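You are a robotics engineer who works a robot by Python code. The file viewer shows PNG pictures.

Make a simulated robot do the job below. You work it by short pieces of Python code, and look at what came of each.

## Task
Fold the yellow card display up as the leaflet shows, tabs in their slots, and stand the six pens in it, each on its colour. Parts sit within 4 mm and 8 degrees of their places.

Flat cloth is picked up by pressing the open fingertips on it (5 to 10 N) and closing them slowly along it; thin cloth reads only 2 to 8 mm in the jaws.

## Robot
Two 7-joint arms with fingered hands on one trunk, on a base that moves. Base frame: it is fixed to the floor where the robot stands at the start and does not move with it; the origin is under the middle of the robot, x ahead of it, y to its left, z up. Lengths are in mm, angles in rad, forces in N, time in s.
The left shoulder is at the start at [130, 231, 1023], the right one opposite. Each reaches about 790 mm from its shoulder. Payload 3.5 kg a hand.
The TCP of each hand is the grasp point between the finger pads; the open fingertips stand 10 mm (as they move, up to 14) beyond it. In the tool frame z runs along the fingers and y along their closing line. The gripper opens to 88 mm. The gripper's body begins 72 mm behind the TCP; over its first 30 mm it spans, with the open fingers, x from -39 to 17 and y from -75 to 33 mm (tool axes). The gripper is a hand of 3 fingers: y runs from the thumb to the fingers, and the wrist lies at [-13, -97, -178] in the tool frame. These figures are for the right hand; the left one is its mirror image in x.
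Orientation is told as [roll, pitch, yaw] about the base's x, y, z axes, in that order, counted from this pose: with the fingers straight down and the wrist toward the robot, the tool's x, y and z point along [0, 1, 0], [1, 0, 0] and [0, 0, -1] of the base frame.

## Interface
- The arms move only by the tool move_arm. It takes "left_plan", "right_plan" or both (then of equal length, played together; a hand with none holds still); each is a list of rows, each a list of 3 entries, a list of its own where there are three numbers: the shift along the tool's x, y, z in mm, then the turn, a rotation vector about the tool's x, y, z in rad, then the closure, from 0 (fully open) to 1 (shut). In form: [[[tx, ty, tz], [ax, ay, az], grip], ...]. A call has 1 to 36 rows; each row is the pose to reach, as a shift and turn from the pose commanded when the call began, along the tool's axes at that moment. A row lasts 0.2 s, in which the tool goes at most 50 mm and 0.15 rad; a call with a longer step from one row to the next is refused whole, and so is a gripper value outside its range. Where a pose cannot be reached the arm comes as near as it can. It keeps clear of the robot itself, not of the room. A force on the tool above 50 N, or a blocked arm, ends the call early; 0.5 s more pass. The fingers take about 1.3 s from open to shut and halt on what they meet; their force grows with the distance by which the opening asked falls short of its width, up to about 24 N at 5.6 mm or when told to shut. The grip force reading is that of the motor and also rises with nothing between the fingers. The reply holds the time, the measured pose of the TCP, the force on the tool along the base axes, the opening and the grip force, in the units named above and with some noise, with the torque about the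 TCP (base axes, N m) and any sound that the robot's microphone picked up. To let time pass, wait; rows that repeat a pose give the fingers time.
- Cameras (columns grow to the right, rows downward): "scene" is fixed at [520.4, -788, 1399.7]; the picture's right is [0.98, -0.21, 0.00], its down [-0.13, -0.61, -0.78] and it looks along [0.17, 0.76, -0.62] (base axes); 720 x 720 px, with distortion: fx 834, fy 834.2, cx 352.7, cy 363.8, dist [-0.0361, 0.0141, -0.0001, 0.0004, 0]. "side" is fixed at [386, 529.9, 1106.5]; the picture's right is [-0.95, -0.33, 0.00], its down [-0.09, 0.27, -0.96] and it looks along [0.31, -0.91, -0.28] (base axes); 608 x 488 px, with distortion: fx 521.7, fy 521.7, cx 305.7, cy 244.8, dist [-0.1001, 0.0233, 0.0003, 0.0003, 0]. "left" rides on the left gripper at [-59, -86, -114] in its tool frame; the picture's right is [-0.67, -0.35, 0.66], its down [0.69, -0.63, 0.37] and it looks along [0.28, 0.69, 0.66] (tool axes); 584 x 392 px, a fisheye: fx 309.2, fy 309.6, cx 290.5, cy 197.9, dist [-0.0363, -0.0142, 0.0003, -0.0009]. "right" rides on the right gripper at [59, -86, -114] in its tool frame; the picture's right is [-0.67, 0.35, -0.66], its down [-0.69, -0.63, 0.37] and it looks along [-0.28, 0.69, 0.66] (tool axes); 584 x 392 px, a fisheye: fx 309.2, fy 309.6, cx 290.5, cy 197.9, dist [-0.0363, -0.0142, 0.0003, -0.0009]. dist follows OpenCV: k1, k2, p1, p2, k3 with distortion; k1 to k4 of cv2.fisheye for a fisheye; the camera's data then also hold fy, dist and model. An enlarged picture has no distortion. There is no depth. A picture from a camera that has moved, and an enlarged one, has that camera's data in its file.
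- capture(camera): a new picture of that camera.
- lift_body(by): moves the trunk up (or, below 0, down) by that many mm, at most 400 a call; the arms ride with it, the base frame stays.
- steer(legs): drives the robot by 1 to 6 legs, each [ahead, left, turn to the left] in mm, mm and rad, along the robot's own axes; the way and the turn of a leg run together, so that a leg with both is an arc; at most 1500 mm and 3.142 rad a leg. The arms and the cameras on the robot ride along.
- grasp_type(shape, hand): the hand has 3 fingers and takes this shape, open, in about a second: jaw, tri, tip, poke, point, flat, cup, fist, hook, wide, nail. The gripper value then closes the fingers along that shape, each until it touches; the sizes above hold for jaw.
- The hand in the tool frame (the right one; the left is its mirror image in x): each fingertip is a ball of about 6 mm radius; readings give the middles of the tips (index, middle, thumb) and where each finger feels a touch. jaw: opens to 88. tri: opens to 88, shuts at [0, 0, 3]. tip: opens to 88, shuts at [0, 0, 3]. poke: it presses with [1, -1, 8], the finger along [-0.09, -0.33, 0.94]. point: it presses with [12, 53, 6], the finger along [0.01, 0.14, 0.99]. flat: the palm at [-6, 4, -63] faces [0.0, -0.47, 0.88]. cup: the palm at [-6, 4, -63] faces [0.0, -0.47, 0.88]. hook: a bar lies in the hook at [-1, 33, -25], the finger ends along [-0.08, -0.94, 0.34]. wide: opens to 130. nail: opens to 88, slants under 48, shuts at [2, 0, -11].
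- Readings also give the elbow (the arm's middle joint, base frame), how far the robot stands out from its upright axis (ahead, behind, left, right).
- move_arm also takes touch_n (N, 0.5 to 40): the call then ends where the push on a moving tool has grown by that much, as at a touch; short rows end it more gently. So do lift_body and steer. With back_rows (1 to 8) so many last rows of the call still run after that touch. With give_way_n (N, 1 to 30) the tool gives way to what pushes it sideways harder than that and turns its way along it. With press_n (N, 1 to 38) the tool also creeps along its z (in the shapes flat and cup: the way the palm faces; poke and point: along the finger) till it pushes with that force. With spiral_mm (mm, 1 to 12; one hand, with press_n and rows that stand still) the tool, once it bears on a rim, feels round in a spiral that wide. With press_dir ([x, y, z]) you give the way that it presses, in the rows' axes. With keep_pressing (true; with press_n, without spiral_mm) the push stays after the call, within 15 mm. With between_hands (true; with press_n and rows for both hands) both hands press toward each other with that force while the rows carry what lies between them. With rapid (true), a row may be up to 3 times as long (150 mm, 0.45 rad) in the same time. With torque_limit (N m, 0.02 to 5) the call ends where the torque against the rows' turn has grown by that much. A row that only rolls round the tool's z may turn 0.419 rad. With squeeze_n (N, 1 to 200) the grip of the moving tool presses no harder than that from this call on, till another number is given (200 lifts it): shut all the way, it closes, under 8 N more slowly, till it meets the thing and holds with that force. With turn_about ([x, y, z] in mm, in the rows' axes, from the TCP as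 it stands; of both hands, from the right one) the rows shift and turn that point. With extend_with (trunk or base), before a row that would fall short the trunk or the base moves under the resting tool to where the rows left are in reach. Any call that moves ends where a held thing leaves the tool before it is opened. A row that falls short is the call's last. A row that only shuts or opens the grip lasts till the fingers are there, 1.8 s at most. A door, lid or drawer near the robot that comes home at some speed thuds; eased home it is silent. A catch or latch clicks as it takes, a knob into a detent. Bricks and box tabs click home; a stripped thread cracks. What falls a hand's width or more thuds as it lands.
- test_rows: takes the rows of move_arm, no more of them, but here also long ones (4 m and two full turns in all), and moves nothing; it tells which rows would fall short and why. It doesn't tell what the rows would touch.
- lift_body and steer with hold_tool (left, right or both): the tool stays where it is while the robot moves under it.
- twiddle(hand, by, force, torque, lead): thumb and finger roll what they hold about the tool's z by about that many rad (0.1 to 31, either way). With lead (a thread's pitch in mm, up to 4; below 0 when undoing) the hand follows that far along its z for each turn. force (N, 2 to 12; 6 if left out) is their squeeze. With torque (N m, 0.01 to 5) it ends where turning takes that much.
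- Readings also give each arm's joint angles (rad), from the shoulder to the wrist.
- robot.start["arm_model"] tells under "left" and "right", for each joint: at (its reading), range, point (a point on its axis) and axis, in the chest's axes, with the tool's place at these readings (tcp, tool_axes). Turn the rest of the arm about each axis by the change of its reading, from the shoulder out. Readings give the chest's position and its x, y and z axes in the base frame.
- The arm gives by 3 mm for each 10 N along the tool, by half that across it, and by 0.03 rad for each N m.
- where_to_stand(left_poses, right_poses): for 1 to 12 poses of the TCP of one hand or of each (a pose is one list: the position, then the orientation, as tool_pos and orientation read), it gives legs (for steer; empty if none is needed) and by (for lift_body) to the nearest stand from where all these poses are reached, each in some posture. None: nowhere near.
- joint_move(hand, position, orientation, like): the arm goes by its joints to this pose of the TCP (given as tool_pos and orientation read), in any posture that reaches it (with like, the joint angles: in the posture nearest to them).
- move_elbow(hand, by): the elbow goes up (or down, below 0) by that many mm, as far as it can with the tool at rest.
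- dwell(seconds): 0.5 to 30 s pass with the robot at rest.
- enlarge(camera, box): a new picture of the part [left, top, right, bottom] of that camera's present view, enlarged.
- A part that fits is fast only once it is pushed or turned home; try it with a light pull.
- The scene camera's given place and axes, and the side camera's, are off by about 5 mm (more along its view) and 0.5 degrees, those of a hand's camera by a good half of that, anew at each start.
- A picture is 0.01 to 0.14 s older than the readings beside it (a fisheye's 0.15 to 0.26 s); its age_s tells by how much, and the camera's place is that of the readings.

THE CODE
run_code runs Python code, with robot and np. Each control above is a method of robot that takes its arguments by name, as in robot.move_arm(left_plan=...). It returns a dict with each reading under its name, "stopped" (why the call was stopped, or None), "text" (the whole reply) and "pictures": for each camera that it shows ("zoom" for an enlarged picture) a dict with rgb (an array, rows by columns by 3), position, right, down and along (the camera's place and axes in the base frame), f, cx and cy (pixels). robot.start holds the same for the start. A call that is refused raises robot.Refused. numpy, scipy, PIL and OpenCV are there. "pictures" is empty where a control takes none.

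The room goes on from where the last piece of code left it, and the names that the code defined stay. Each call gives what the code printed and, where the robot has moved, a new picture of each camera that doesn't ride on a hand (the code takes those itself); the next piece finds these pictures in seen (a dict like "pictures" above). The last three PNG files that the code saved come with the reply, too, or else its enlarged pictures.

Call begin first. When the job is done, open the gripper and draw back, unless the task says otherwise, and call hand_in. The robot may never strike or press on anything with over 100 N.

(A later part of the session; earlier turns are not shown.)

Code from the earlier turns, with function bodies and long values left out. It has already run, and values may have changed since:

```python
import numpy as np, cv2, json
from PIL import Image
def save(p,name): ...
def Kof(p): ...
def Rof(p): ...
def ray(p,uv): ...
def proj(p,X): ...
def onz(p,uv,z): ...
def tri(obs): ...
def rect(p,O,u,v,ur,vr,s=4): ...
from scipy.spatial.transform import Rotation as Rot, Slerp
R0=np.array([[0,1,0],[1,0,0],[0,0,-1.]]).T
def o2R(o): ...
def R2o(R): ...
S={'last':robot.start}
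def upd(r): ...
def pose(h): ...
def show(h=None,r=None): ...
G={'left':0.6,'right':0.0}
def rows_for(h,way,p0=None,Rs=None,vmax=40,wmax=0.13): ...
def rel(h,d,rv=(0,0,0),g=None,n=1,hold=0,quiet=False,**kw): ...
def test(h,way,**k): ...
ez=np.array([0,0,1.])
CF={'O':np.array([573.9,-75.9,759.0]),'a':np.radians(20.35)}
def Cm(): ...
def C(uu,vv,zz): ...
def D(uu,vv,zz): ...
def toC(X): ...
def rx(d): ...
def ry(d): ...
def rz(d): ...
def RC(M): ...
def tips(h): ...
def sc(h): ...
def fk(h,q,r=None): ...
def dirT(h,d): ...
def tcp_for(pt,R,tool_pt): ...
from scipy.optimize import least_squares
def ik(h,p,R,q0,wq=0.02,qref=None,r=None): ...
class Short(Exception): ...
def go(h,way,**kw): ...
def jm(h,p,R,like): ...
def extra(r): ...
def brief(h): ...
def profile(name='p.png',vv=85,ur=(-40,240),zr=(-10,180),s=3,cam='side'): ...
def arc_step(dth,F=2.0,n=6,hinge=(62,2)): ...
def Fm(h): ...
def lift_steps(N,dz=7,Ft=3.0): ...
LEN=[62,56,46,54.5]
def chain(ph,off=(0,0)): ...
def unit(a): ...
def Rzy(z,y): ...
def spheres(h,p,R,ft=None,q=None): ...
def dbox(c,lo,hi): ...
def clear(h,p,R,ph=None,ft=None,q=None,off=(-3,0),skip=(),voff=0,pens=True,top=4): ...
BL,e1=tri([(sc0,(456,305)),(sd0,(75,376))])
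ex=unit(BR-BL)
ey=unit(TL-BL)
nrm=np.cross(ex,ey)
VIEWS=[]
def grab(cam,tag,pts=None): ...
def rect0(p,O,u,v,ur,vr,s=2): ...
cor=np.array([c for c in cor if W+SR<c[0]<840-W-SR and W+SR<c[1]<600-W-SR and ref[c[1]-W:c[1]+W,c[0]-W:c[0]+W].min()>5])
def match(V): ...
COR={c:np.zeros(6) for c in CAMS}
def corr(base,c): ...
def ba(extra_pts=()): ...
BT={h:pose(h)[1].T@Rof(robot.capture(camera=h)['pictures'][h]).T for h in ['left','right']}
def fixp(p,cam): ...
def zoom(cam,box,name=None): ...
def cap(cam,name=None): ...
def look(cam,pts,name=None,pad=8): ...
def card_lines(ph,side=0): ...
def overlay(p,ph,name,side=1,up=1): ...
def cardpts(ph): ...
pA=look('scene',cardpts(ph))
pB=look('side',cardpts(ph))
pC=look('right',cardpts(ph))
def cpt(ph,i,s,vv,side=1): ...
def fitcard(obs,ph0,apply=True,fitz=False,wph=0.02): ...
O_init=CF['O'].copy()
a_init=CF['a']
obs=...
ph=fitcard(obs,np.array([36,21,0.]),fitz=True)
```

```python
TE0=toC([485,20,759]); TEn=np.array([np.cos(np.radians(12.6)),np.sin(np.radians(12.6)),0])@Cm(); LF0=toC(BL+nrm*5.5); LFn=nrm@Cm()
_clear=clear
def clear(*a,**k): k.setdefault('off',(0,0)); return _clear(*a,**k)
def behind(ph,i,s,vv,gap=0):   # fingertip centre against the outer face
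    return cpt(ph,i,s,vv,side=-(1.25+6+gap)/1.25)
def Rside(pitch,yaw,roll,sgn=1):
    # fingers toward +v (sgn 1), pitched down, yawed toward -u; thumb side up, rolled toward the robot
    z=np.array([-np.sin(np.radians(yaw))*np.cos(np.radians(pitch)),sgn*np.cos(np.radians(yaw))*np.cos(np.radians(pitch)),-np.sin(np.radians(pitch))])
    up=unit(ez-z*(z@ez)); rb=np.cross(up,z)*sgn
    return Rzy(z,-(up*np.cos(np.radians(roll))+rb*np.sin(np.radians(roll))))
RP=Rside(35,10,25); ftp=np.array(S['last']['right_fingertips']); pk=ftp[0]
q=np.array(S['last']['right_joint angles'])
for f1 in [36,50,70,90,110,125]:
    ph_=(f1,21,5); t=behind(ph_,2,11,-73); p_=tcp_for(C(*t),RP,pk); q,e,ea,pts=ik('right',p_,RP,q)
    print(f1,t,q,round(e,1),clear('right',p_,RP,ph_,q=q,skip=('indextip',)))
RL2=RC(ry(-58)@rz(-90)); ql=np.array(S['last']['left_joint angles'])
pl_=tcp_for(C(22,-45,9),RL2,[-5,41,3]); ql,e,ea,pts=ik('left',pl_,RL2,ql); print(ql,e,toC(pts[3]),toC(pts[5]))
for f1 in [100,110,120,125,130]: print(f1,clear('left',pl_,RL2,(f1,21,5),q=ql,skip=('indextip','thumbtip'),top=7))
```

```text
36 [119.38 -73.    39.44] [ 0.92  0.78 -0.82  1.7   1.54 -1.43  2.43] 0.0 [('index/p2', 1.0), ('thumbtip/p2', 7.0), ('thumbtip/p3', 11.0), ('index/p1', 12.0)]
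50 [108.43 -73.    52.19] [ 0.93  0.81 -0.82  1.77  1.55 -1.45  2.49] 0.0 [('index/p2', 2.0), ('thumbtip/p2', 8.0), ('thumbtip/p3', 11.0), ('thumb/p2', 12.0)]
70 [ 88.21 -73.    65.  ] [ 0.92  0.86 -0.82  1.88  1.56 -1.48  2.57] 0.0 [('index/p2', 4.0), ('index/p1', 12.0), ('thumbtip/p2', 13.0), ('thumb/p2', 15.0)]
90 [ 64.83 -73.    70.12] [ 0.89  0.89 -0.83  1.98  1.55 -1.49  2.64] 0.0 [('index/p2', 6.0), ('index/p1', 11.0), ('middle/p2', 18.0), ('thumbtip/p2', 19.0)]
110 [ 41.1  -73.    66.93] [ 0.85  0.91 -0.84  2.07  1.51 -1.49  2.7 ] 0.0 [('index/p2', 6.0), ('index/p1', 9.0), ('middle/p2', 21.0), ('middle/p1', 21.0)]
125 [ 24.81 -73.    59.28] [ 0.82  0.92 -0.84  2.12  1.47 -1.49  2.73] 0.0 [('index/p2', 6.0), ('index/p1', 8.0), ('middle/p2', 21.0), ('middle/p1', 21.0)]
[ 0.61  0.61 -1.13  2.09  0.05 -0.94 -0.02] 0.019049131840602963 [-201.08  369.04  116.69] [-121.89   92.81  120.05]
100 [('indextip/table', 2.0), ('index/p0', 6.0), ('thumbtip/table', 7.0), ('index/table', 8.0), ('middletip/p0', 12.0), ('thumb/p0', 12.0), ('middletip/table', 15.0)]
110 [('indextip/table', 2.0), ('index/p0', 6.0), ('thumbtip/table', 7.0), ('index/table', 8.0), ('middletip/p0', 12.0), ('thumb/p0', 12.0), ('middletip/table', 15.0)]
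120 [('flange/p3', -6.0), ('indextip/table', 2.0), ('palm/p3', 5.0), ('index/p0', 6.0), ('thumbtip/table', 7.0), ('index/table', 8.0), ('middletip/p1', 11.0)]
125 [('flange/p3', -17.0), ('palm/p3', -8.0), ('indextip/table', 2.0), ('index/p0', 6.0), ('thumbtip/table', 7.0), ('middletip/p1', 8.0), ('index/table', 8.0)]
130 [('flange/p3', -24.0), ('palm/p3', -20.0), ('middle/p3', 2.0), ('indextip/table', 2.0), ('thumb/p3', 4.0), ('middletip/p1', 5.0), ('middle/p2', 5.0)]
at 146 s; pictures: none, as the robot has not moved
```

```python
RP=Rside(35,15,45); ph=np.array([36.5,19,4]); q=np.array(S['last']['right_joint angles'])
t=behind(ph,2,12,-73,gap=7); pin=tcp_for(C(*t),RP,pk); pout=pin+D(0,-45,12)
for p_ in [pout+D(0,-20,50),pout,pin]:
    q,e,ea,pts=ik('right',p_,RP,q); print(q,round(e,1),clear('right',p_,RP,ph,q=q))
go('right',[(pout+D(0,-20,50),RP,0),(pout,RP,0)],vmax=20,wmax=0.1,hold=1,quiet=True); sc('right')
go('right',[(pin,RP,0)],vmax=10,hold=1,quiet=True); sc('right')
pC=look('right',cardpts(ph)); overlay(pC,ph,'c.png')
```

```text
[ 0.87  1.04 -0.74  1.79  1.68 -1.17  1.85] 0.0 [('indextip/p3', 49.0), ('indextip/p2', 52.0), ('middle/pens', 54.0), ('index/p3', 58.0)]
[ 0.83  0.93 -0.78  1.72  1.55 -1.11  1.82] 0.0 [('middle/pens', 5.0), ('index/pens', 26.0), ('indextip/p2', 26.0), ('indextip/p1', 33.0)]
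[ 0.87  0.82 -0.83  1.69  1.44 -1.12  1.92] 0.0 [('indextip/p2', 7.0), ('thumbtip/p2', 8.0), ('index/p2', 8.0), ('thumbtip/p3', 11.0)]
right tcp [ 125.65 -120.93   46.85] tips [[126.3, -117.9, 45.9], [126.8, -155.6, 66.0], [133.7, -144.0, 71.1]] F [ 0.16 -0.16 -0.5 ] q [0.915, 1.007, -0.925, 1.742, 1.567, -0.995, 1.826] elb [-124.44 -446.09  241.25]
right tcp [124.18 -76.42  39.25] tips [[124.8, -73.4, 38.3], [125.0, -111.2, 58.1], [131.9, -99.8, 63.3]] F [ 0.16 -0.16  0.4 ] q [0.948, 0.899, -0.963, 1.73, 1.443, -1.007, 1.958] elb [-111.03 -421.62  228.45]
at 153 s; pictures: scene, side, c.png
```

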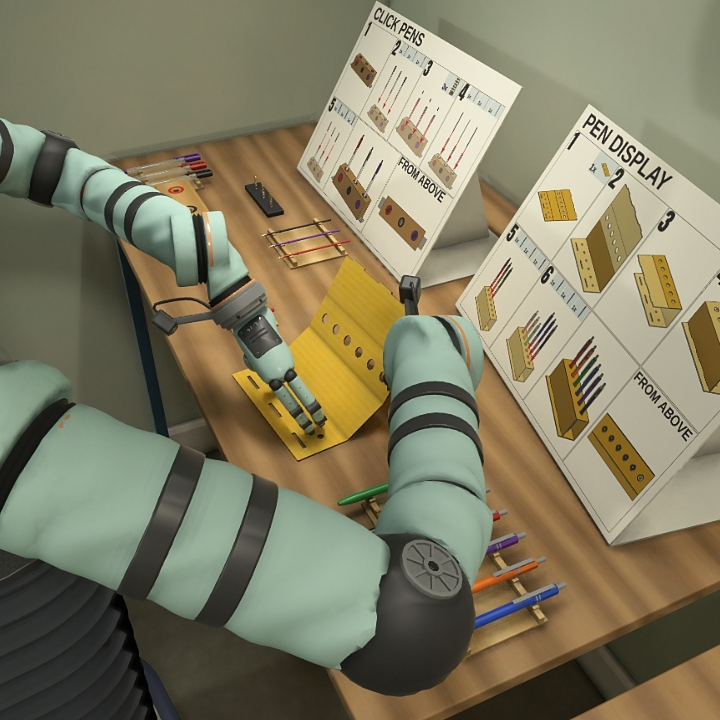

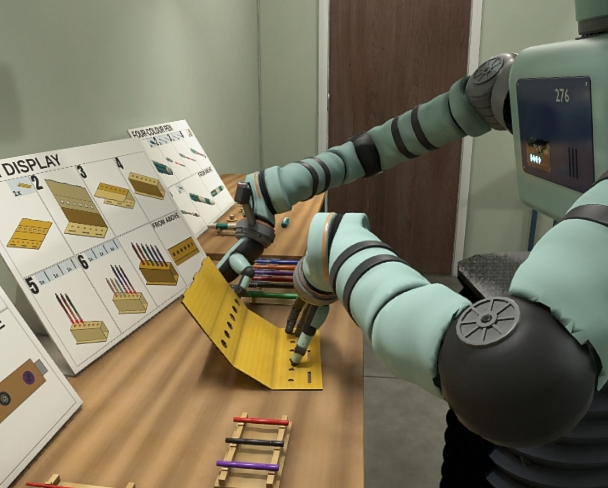

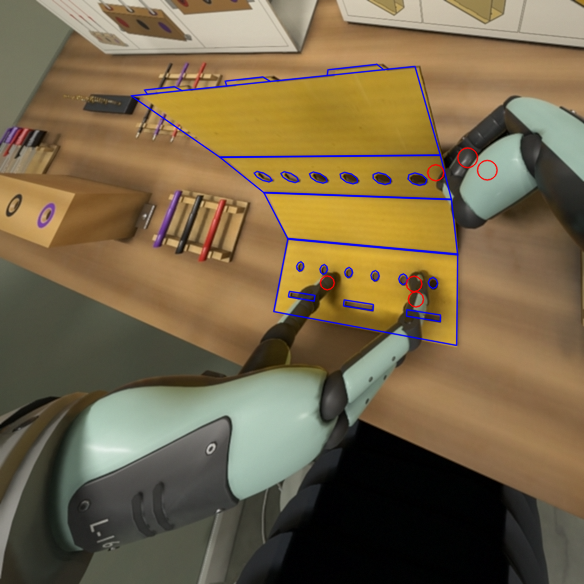

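```python
def push_to(f1s,f2=22,s=11,vv=-73,**k):
    way=[(tcp_for(C(*behind((f,f2,5),2,s,vv)),RP,pk),RP,0) for f in f1s]
    go('right',way,vmax=6,hold=3,quiet=True,**k); brief('right')
push_to([40,45,50,55]); push_to([60,65,70,76]); brief('left')
profile('p.png')
```

```text
r tcp [102.5  -74.87  56.05] tip0 [103.84 -71.93  55.95] F [ 0.55 -0.14 -0.97] w 0.2 touch [[-0.6, -4.2, 2.4], None, None] press 10
r tcp [ 81.12 -77.97  67.95] tip0 [ 75.83 -75.42  76.24] F [ 1.71 -1.23 -1.09] w 0.2 touch [[0.6, -12.1, 0.1], None, None] press 10
l tcp [ 31.56 -12.77  14.55] tip0 [ 28.69 -53.82  10.22] F [-0.76 -0.01  9.95] w 70.3 touch [[-9.6, 45.7, 8.8], None, [-2.6, -46.3, 8.8]] press 10
at 158 s; pictures: scene, side, p.png
```

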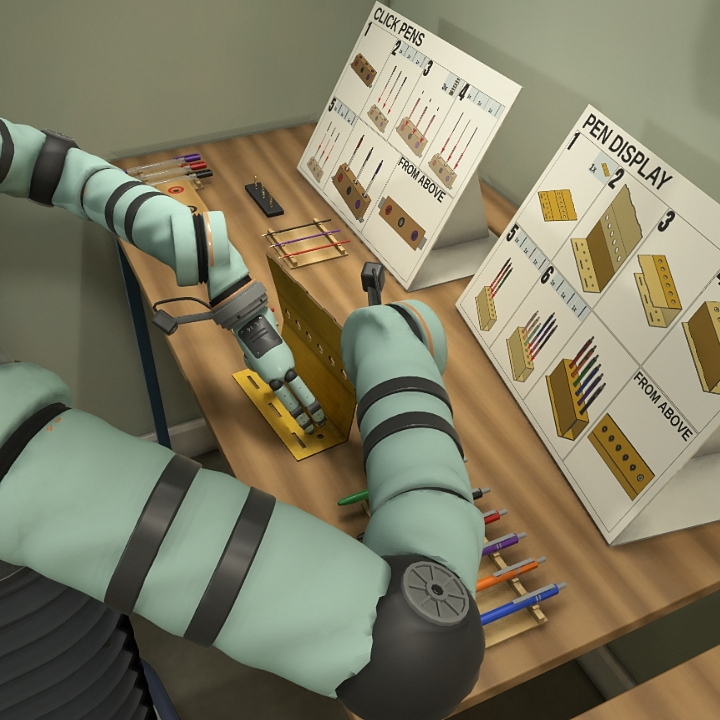

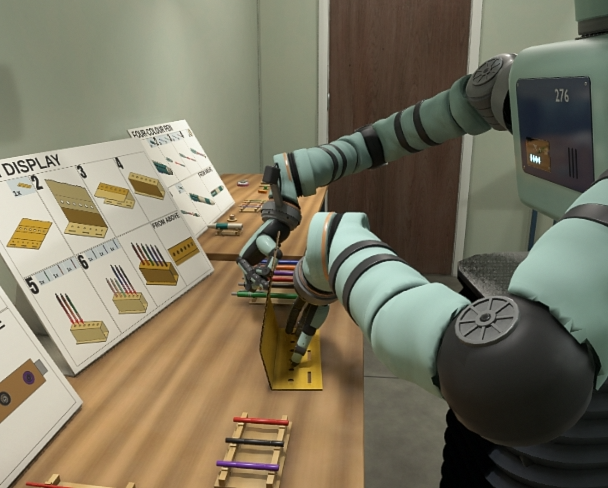

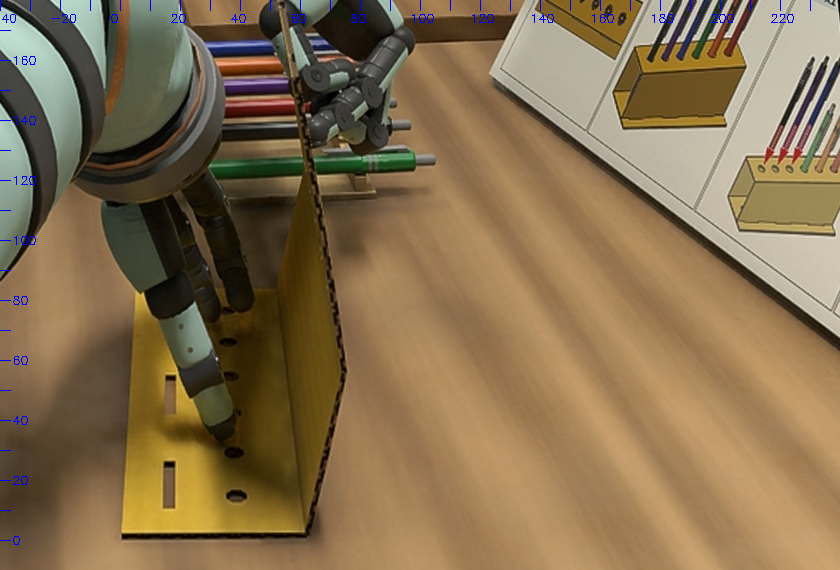

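```python
print(S['last']['right_fingertips'])
pk=np.array(S['last']['right_fingertips'][0])
for f in (68,60,54,48):
    push_to([f]); print(S['last']['right_fingertips'][0])
profile('p.png')
```

```text
[[3.2, -9.5, -1.6], [-8.6, -3.0, -38.5], [4.5, -2.3, -35.1]]
r tcp [ 93.86 -75.07  56.05] tip0 [ 94.33 -71.61  56.48] F [ 0.78 -0.88  0.23] w 0.2 touch [None, None, [0.3, -22.0, -19.2]] press 10
[2.5, -0.6, 2.4]
r tcp [104.8  -75.56  53.35] tip0 [106.17 -73.29  53.19] F [ 0.69 -0.78  0.19] w 0.2 touch [None, None, [1.5, -24.5, -20.9]] press 10
[2.0, 0.7, 1.6]
r tcp [110.47 -74.44  46.65] tip0 [111.84 -72.17  46.49] F [ 0.5  -0.82 -0.12] w 0.2 touch [None, None, [1.8, -24.8, -20.9]] press 10
[2.0, 0.7, 1.6]
r tcp [114.73 -75.28  43.25] tip0 [116.1  -73.01  43.09] F [0.06 0.11 0.08] w 0.2 touch [None, None, [3.3, -24.8, -21.5]] press 10
[2.0, 0.7, 1.6]
at 164 s; pictures: scene, side, p.png
```

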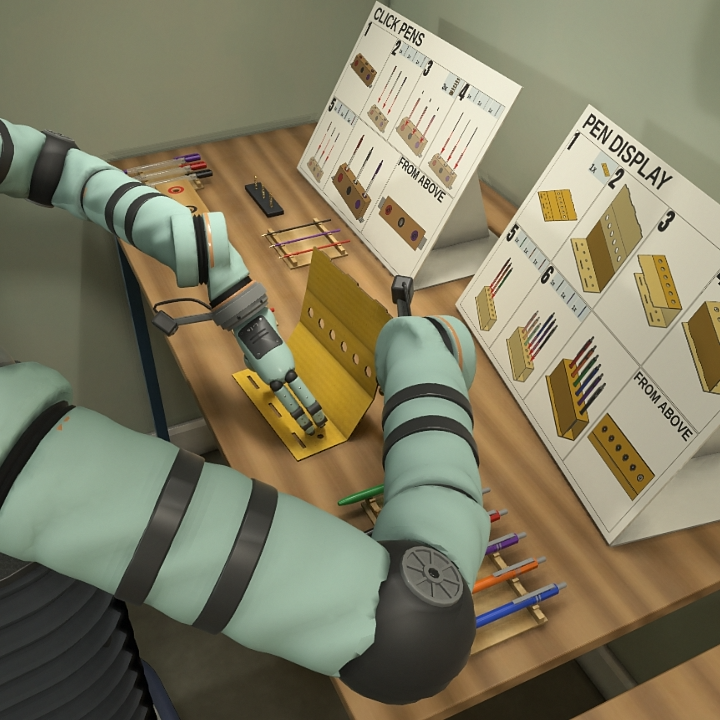

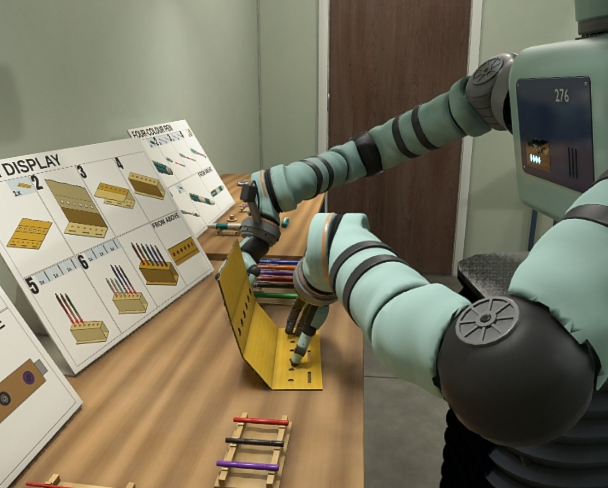

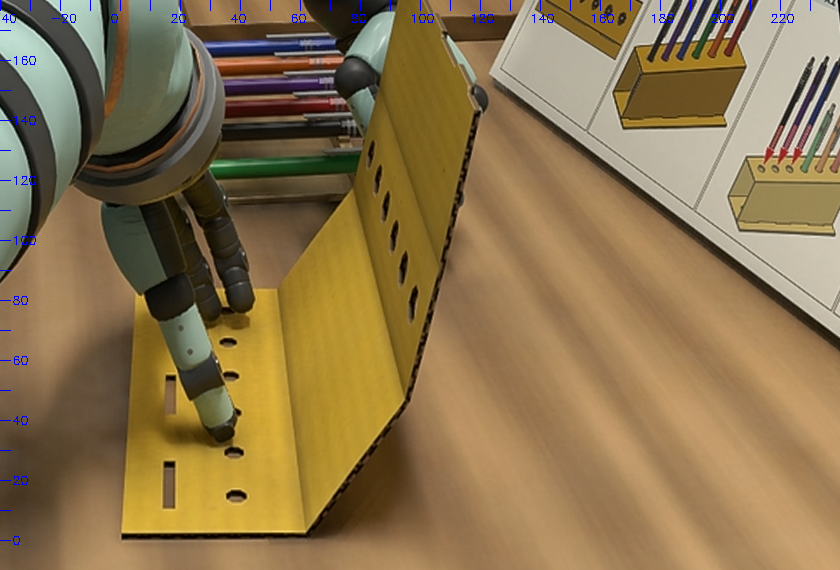

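```python
rel('right',D(0,-35,25),n=4,quiet=True); rel('right',D(-10,-15,30),n=3,quiet=True); brief('right')
r=upd(robot.grasp_type(shape='jaw',hand='right')); G['right']=0
RJ=Rside(35,0,90); print(RJ.T@Cm())
go('right',[(C(85,-135,100),RJ,0.55)],vmax=20,wmax=0.1,hold=3,quiet=True); sc('right'); print(S['last']['right_fingertips'])
ph=np.array([52,21,4.])
pA=look('scene',cardpts(ph)); pB=look('side',cardpts(ph)); pC=look('right',cardpts(ph))
overlay(pA,ph,'a.png');overlay(pB,ph,'b.png');overlay(pC,ph,'c.png')
```

```text
r tcp [ 103.77 -124.28   96.25] tip0 [ 105.14 -122.01   96.09] F [-0.06  0.44  0.6 ] w 0.2 touch None press 10
[[ 0.    0.57  0.82]
 [ 1.   -0.   -0.  ]
 [ 0.    0.82 -0.57]]
right tcp [  84.97 -135.25  101.65] tips [[109.8, -130.7, 103.9], [110.2, -138.3, 92.7], [59.0, -132.6, 100.3]] F [ 0.14 -0.23  0.28] q [0.548, 1.161, -0.693, 2.079, 0.984, -0.469, 1.543] elb [-206.7  -493.89  233.25]
[[4.6, 24.8, 2.5], [-9.0, 25.3, 2.7], [0.3, -26.0, 2.9]]
at 169 s; pictures: scene, side, a.png, b.png, c.png
```

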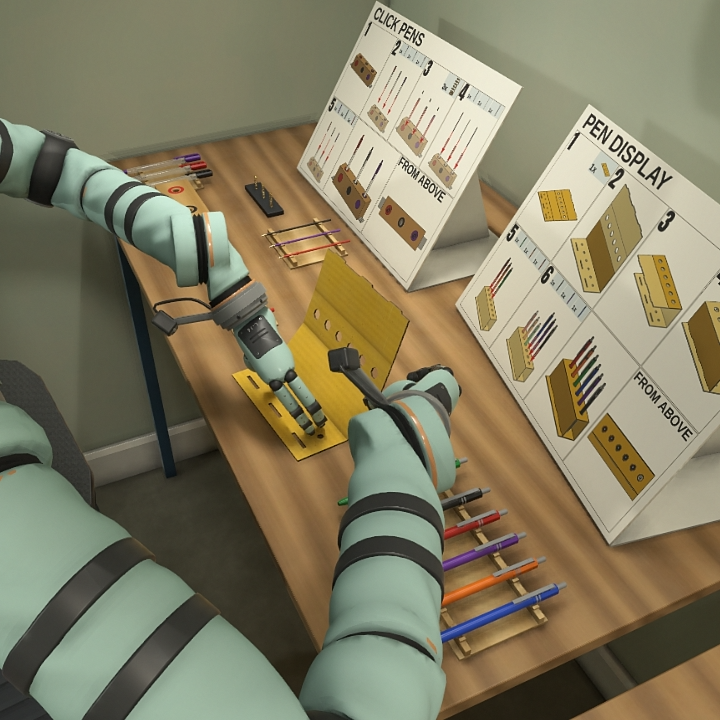

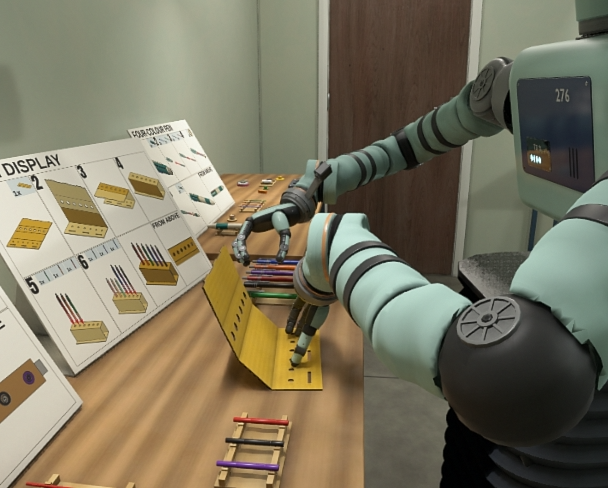

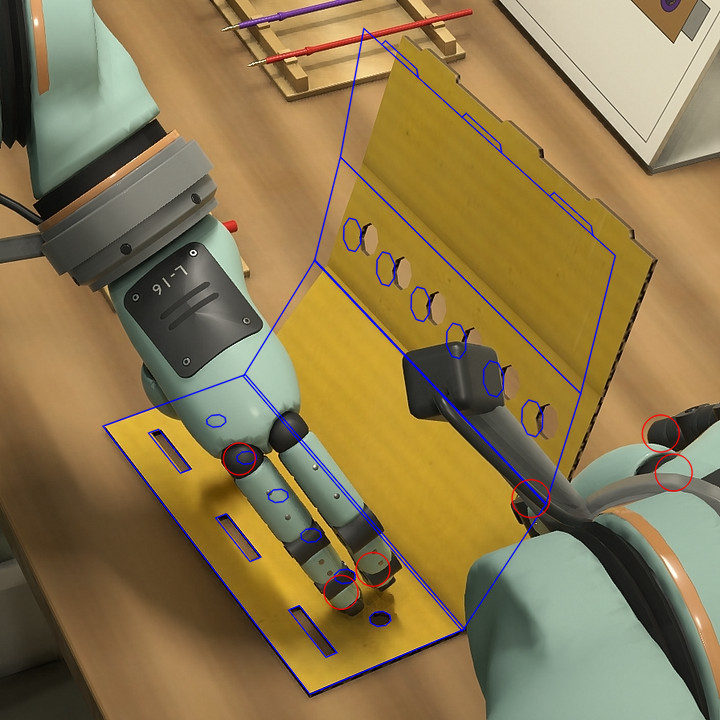

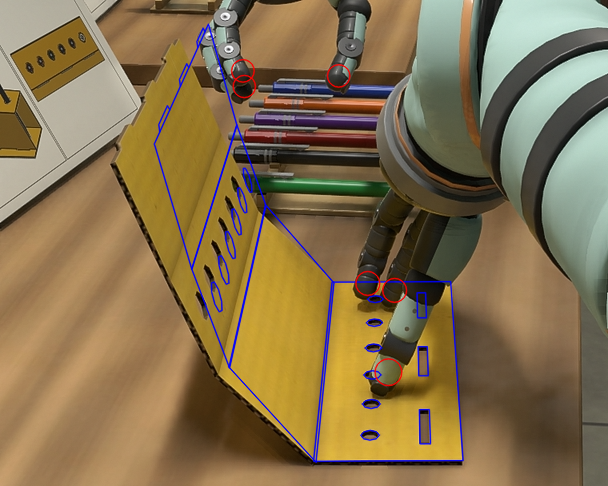

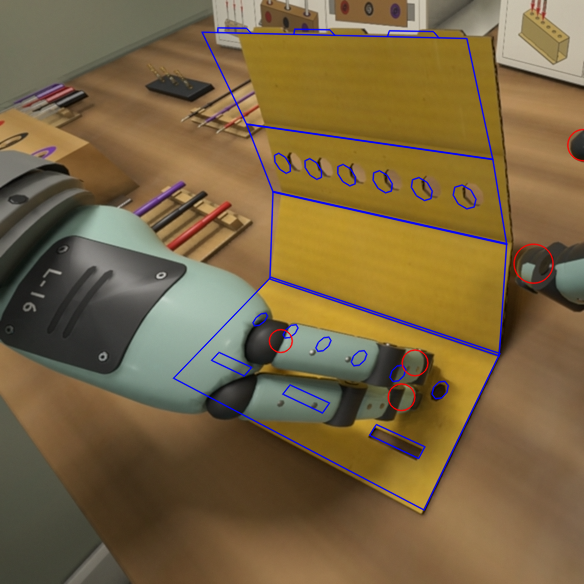

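```python
obs=[(pA,(0,0,85),(104,426)),(pA,(0,0,-85),(310,695)),(pA,(3,54.5,-85),(653,261)),(pA,(0,39,-65),(380,619)),(pA,(2,23,65),(368,239)),(pA,(2,23,-65),(548,422)),
(pB,(0,0,85),(462,460)),(pB,(0,39,65),(370,435)),(pB,(3,54.5,85),(116,163)),(pC,(0,0,-85),(423,512)),(pC,(0,39,-65),(440,391))]
ph=fitcard(obs,np.array([47,20,4.]))
def safe(h,way,ph,mn=3,skip=(),ft=None,n=4,verbose=True):
    p0,Rs=pose(h); q=np.array(S['last'][h+'_joint angles']); worst=('',1e9)
    for w in way:
        p1,R1=w[0],w[1]; rv=Rot.from_matrix(Rs.T@R1).as_rotvec()
        for t in np.linspace(0,1,n+1)[1:]:
            p_=p0+(p1-p0)*t; R_=Rs@Rot.from_rotvec(rv*t).as_matrix(); q,e,ea,_=ik(h,p_,R_,q)
            c=clear(h,p_,R_,ph,q=q,skip=skip,ft=ft)
            if c[0][1]<worst[1]: worst=c[0]
            if e>6: print('ik error',e,q); return False
        p0,Rs=p1,R1
    if verbose: print('worst',worst,'q',q)
    return worst[1]>=mn
pk=np.array([4.6,24.8,2.5]); RP=RJ
pin=tcp_for(C(*behind(ph,2,14,-70,gap=8)),RJ,pk); way=[(pin+D(0,-40,22),RJ,0.55),(pin,RJ,0.55)]
if safe('right',way,ph):
    go('right',way,vmax=10,hold=1,quiet=True)
    go('right',[(tcp_for(C(*behind(ph,2,14,-70,gap=-1)),RJ,pk),RJ,0.55)],vmax=4,hold=3,quiet=True); brief('right')
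pB=look('side',cardpts(ph));overlay(pB,ph,'b.png')
```

```text
shift [-0.05 -0.28 -0.01] yaw 18.91 ph [45.11 23.22  1.21] res [0.51 0.45 0.2  0.2  0.39 0.39 0.32 0.39 0.72 0.47 0.37]
worst ('index/p2', 3.0) q [ 0.56  0.86 -0.75  1.91  0.81 -0.53  1.52]
r tcp [ 88.65 -74.34  49.76] tip0 [113.43 -69.56  52.1 ] F [ 0.2  -0.26 -0.26] w 38.2 touch None press 10
at 173 s; pictures: scene, side, b.png
```

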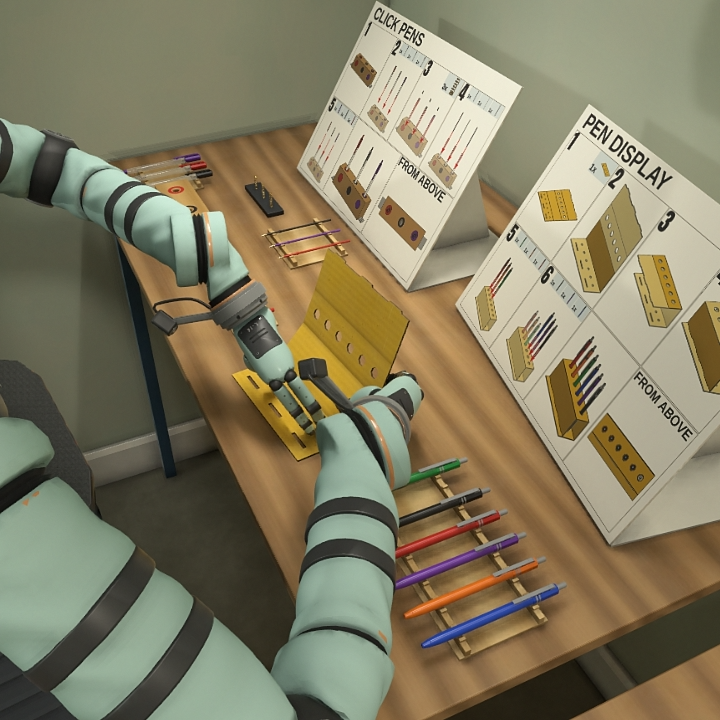

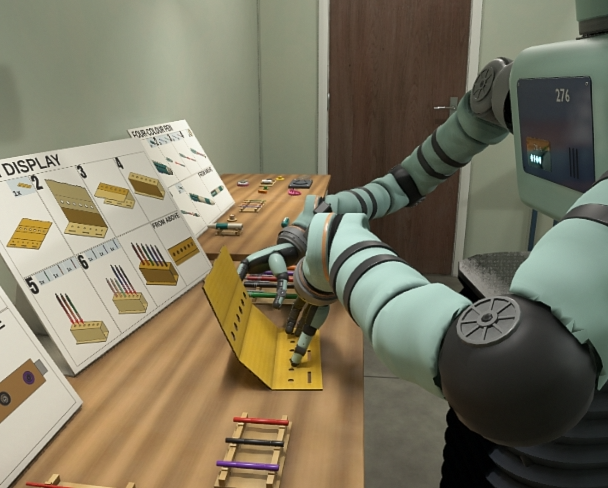

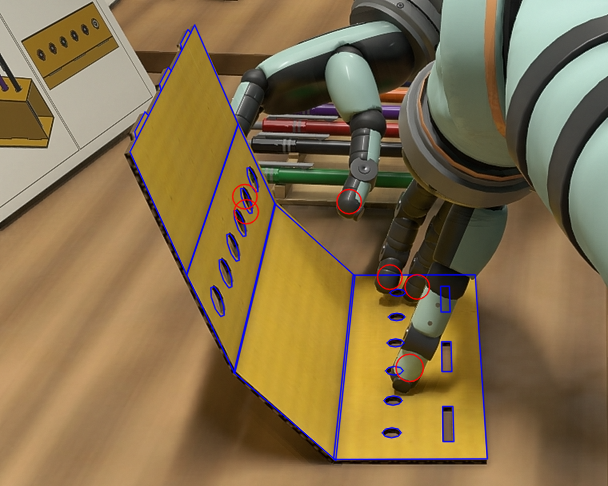

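```python
RL2=RC(ry(-58)@rz(-90)); li=np.array([-5,41,3.])
rel('left',D(-3,0,16),n=4,quiet=True); brief('left'); brief('right')
p1=tcp_for(C(23,-40,26),RL2,li); way=[(p1,RL2,0.2)]
if safe('left',way,ph):
    go('left',way,vmax=10,wmax=0.07,hold=2,quiet=True); sc('left')
pB=look('side',cardpts(ph));overlay(pB,ph,'b.png'); pA=look('scene',cardpts(ph));overlay(pA,ph,'a.png')
```

```text
l tcp [ 30.78 -12.14  28.06] tip0 [ 28.26 -53.39  24.28] F [ 0.05 -1.39 -0.1 ] w 68.8 touch None press None
r tcp [ 89.15 -74.41  49.56] tip0 [113.94 -69.63  51.87] F [-1.3  -0.08  0.5 ] w 38.2 touch None press None
worst ('indextip/p0', 16.0) q [ 0.66  0.64 -1.14  2.14  0.1  -0.99  0.01]
left tcp [22.29  1.34 30.36] tips [[22.7, -39.7, 24.5], [30.1, -39.5, 36.2], [22.9, 42.9, 29.3]] F [-0.09 -0.04  0.02] q [0.644, 0.641, -1.138, 2.155, 0.093, -1.005, 0.017] elb [-190.94  377.12  123.96]
at 177 s; pictures: scene, side, b.png, a.png
```

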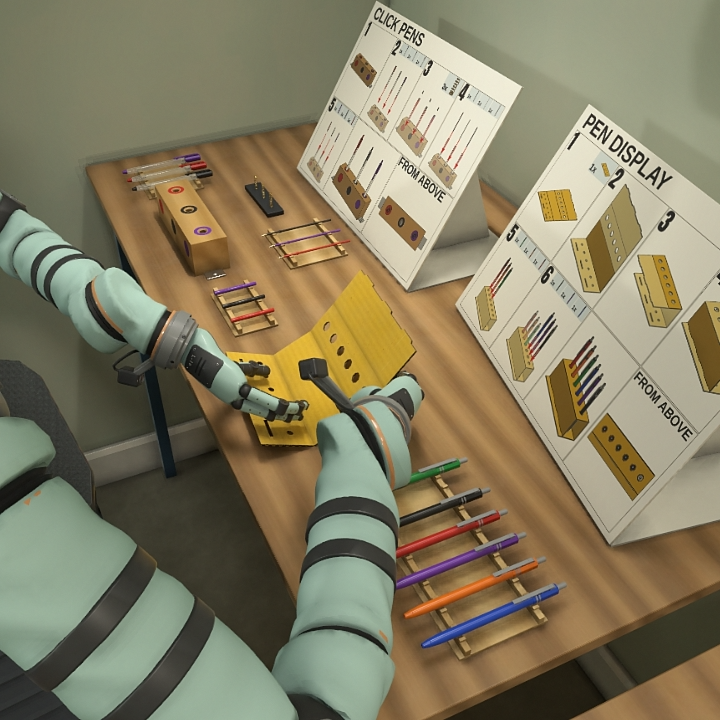

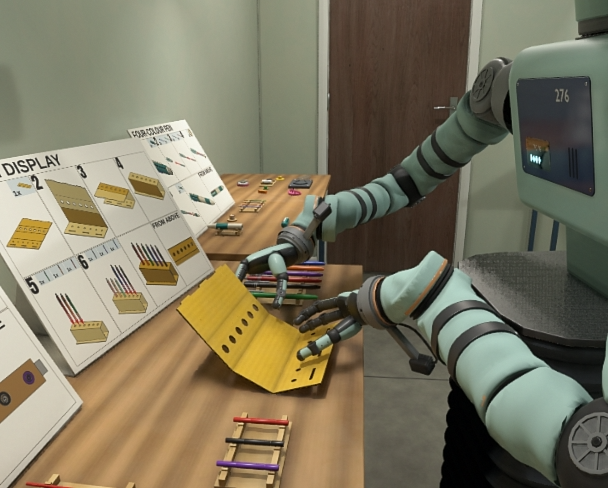

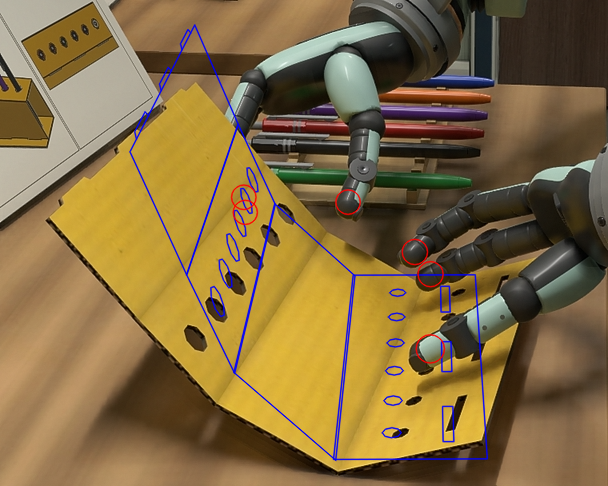

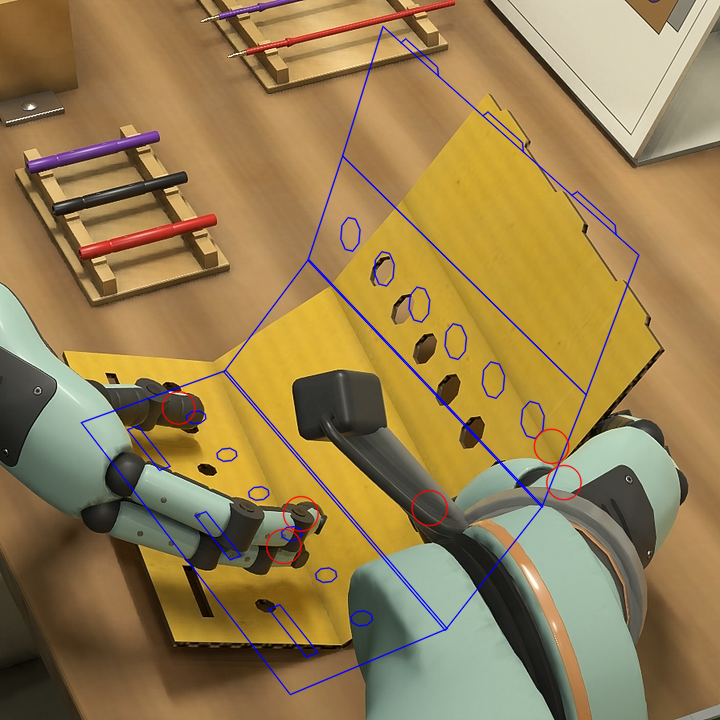

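```python
def fit6(obs,ph0,wph=0.05,x0=None):
    def T(x):
        return np.array([x[0],x[1],x[2]]),Rot.from_euler('yxz',x[3:6]).as_matrix()
    def f(x):
        O_,M=T(x); r_=[]
        for p,spec,uv in obs:
            X=O_+M@cpt(x[6:9],*spec); o,d=ray(p,uv); r_.append((X-o)-d*((X-o)@d))
        return np.r_[np.concatenate(r_),(x[6:9]-ph0)*wph]
    s=least_squares(f,np.r_[CF['O'],0,0,CF['a'],ph0],loss='soft_l1'); x=s.x; O_,M=T(x)
    print('O',toC(O_),'pitch,roll,yaw',np.degrees(x[3:6]),'ph',x[6:9],'res',np.linalg.norm(s.fun[:-3].reshape(-1,3),axis=1))
    print('crease1 ends',toC(O_+M@cpt(x[6:9],0,62,85,-1)),toC(O_+M@cpt(x[6:9],0,62,-85,-1)))
    return O_,M,x[6:9]
obs=[(pA,(0,0,85),(64,352)),(pA,(0,0,-85),(174,643)),(pA,(3,54.5,-85),(661,349)),(pA,(0,39,-65),(266,605)),(pA,(2,23,65),(383,270)),(pA,(2,23,-65),(472,432)),(pA,(3,54.5,85),(489,95)),
(pB,(0,0,85),(481,441)),(pB,(0,39,65),(400,433)),(pB,(3,54.5,85),(50,215)),(pB,(2,23,65),(196,338)),(pB,(2,23,-65),(286,213))]
O6,M6,ph6=fit6(obs,ph)
print([ (C(*t)-O6)@M6 for t in tips('left')],[ (C(*t)-O6)@M6 for t in tips('right')])
```

```text
O [-14.36  21.5   20.16] pitch,roll,yaw [18.82 -0.25  7.27] ph [44.34 26.91 -5.83] res [ 0.46  0.15  0.37  0.54  1.39 17.62  1.08  0.35  0.49  1.15  0.39  0.69]
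crease1 ends [60.24 92.83 -0.21] [ 25.96 -73.67   0.52]
[array([ 44.71, -52.53,  19.6 ]), array([ 47.78, -50.87,  32.96]), array([27.44, 28.48, 19.18])] [array([126.24, -63.42,  76.14]), array([131.82, -70.74,  66.12]), array([ 80.8 , -75.94,  56.69])]
at 177 s; pictures: none, as the robot has not moved
```

```python
def setframe(O_,a):
    global TE0,TEn,LF0,LFn,OBS_
    CF['O']=np.array([O_[0],O_[1],CF['O'][2]]); CF['a']=a
    TE0=toC([485,20,759]); TEn=np.array([np.cos(np.radians(12.6)),np.sin(np.radians(12.6)),0])@Cm(); LF0=toC(BL+nrm*5.5); LFn=nrm@Cm()
F0=(O_init.copy(),a_init)     # frame in which pens, kit and block boxes are given
def toF0(X):
    a=F0[1]; M=np.array([[np.cos(a),-np.sin(a),0],[np.sin(a),np.cos(a),0],[0,0,1]]); return (np.array(X)-F0[0])@M
def clear(h,p,R,ph=None,ft=None,q=None,skip=(),pens=True,top=4):
    res={}
    def put(k,d): res[k]=min(res.get(k,1e9),d)
    ch=chain(ph) if ph is not None else None
    for n,c,r_ in spheres(h,p,R,ft,q):
        X=C(*c); c0=toF0(X)
        put(n+'/table',np.hypot(max(0,-(X-[485,20,759])@[0.976,0.218,0]),max(0,c[2]))-r_)
        put(n+'/leaflet',(X-BL)@nrm-5.5-r_)
        if pens: put(n+'/pens',dbox(c0,(-35,-370,0),(150,-160,32))-r_)
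        put(n+'/kit',dbox(c0,(30,150,0),(120,280,24))-r_); put(n+'/block',dbox(c0,(30,300,0),(140,500,55))-r_)
        if ch is not None and n not in skip:
            for i in range(4):
                a,b=ch[i],ch[i+1]; c2=c[[0,2]]; t=np.clip((c2-a)@(b-a)/((b-a)@(b-a)),0,1)
                put(n+'/p%d'%i,np.hypot(np.linalg.norm(c2-a-t*(b-a)),max(0,abs(c[1])-85))-r_-1.25)
    return [(k,round(float(d),0)) for k,d in sorted(res.items(),key=lambda x:x[1])[:top]]
GOOD=(CF['O'].copy(),CF['a'])
a=np.radians(7.3); cm=O6+M6@np.array([62,0,0]); setframe(cm-62*np.array([np.cos(a),np.sin(a),0]),a)
RL2=RC(ry(-58)@rx(-3.0*0)@rz(-90))
RL2=Cm()@rx(-3.2)@ry(-58)@rz(-90)@R0
p1=tcp_for(C(24,-40,30),RL2,li)
rel('left',(0,0,5),quiet=True)
go('left',[(p1,RL2,0.2)],vmax=8,wmax=0.07,hold=1,quiet=True); sc('left'); print(tips('right'))
r=rel('left',(0,0,-16),n=8,quiet=True); brief('left')
pB=look('side',cardpts(ph));overlay(pB,ph,'b.png'); pA=look('scene',cardpts(ph));overlay(pA,ph,'a.png')
```

```text
left tcp [24.01  0.29 33.56] tips [[24.1, -41.1, 30.2], [31.5, -40.2, 41.8], [25.0, 41.8, 30.0]] F [0.2  1.59 0.3 ] q [0.682, 0.845, -1.185, 2.201, 0.07, -0.637, -0.073] elb [-248.72  358.96  163.16]
[[147.35 -63.13  51.67]
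 [149.39 -70.51  40.42]
 [ 98.06 -75.65  47.97]]
l tcp [23.53  1.26 17.16] tip0 [ 23.65 -40.1   13.79] F [-1.08  0.24  1.  ] w 68.5 touch None press None
at 181 s; pictures: scene, side, b.png, a.png
```

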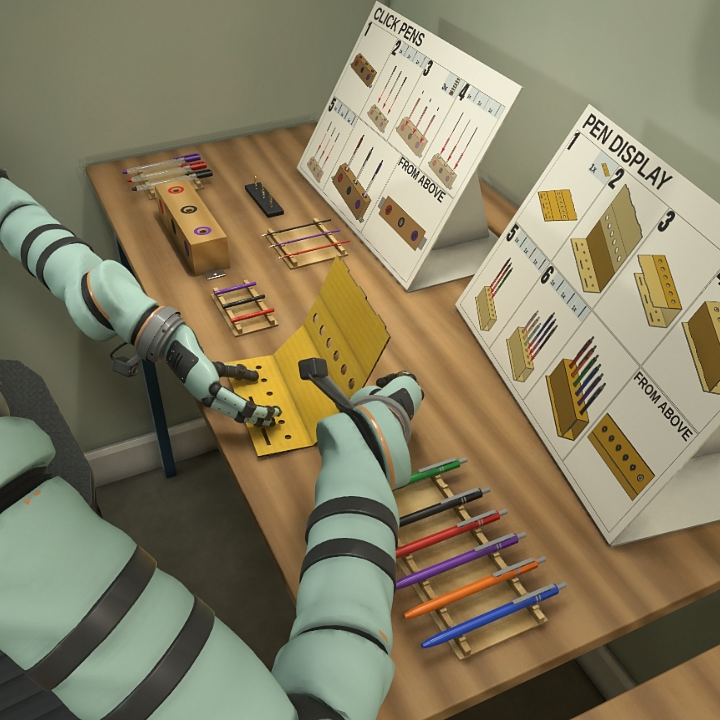

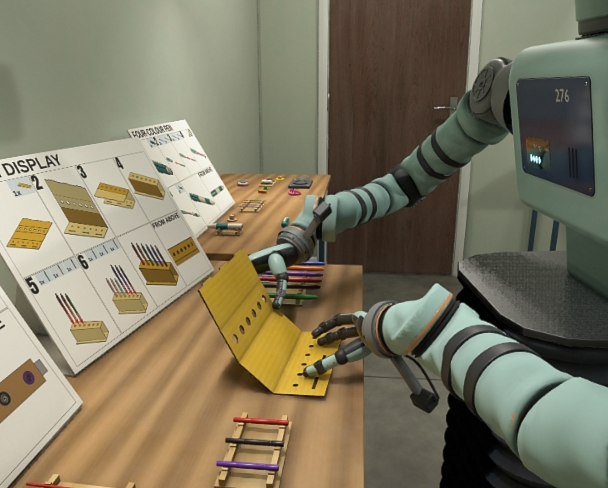

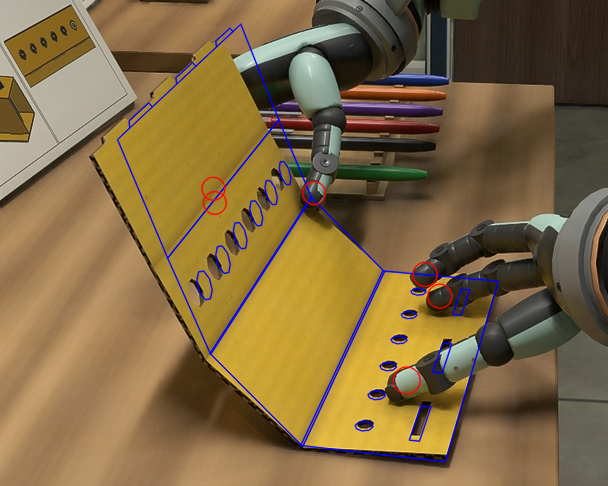

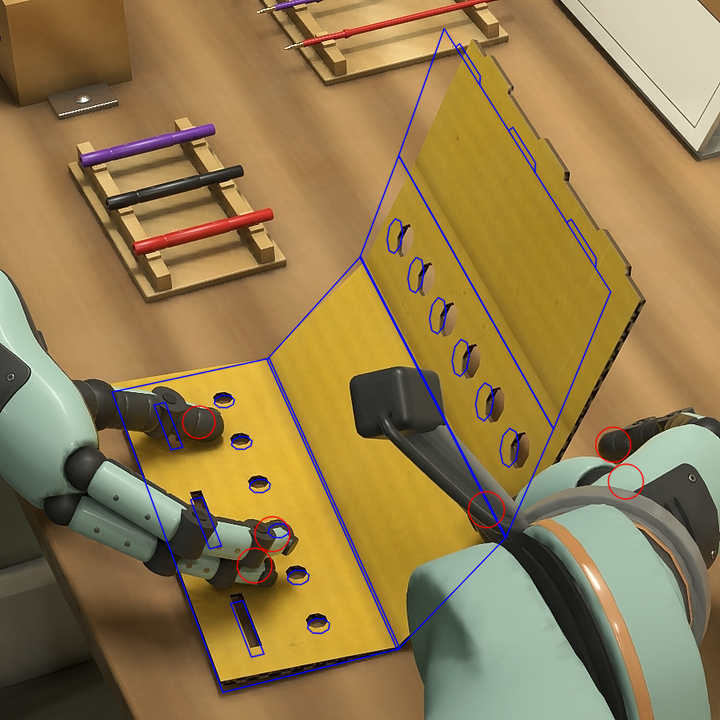

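```python
def press(h,N,n=8,d=(0,0,-1),keep=True):
    r=rel(h,(0,0,0),n=n,press_n=N,press_dir=dirT(h,d),keep_pressing=keep,quiet=True); brief(h); print(r[h+'_fingertips']); return r
r=rel('left',(0,0,-7),n=7,touch_n=2,quiet=True); brief('left')
press('left',6)
rel('right',D(0,-40,28),n=4,quiet=True); brief('right')
# slide back with the left hand
p0,Rs=pose('left'); loc=toC(p0); Rloc=Cm().T@Rs
setframe(*GOOD)
p1=C(*loc); p1[2]=p0[2]; R1=Cm()@Rloc
r=go('left',[(p1,R1,0.2)],vmax=3,wmax=0.025,hold=2,quiet=True,press_n=5,press_dir=dirT('left',(0,0,-1)),keep_pressing=True); sc('left'); print(r['left_fingertips'])
pB=look('side',cardpts(ph));overlay(pB,ph,'b.png'); pA=look('scene',cardpts(ph));overlay(pA,ph,'a.png')
```

```text
> stopped in row 6 (left hand): the force on the tool changed by as much as was asked; the commanded pose now lies on the row's line, as far along as the tool got
l tcp [23.68  0.84 13.36] tip0 [ 23.8  -40.52   9.99] F [-0.73  0.6   1.9 ] w 71.1 touch [[-8.7, 43.1, 8.3], None, [-2.9, -44.4, 6.7]] press None
l tcp [23.69  0.94 13.06] tip0 [ 23.76 -40.42   9.57] F [0.61 0.46 4.91] w 68.5 touch [[-7.6, 45.1, 7.5], None, [-1.8, -47.0, 8.2]] press 6
[[-4.8, 41.1, 3.2], [9.0, 40.9, 3.3], [1.4, -41.7, 1.3]]
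r tcp [ 122.81 -112.27   77.76] tip0 [ 146.12 -102.6    80.1 ] F [-0.41  0.76 -0.9 ] w 38.2 touch None press 6
left tcp [22.68  1.84 15.16] tips [[22.5, -38.9, 11.7], [30.1, -38.7, 23.3], [25.4, 42.9, 11.7]] F [-0.36  1.04  4.39] q [0.562, 0.63, -1.103, 2.1, -0.021, -0.848, -0.014] elb [-213.17  377.02  115.66]
[[-4.9, 40.5, 2.9], [9.0, 40.9, 3.3], [0.3, -41.2, 2.8]]
at 188 s; pictures: scene, side, b.png, a.png
```

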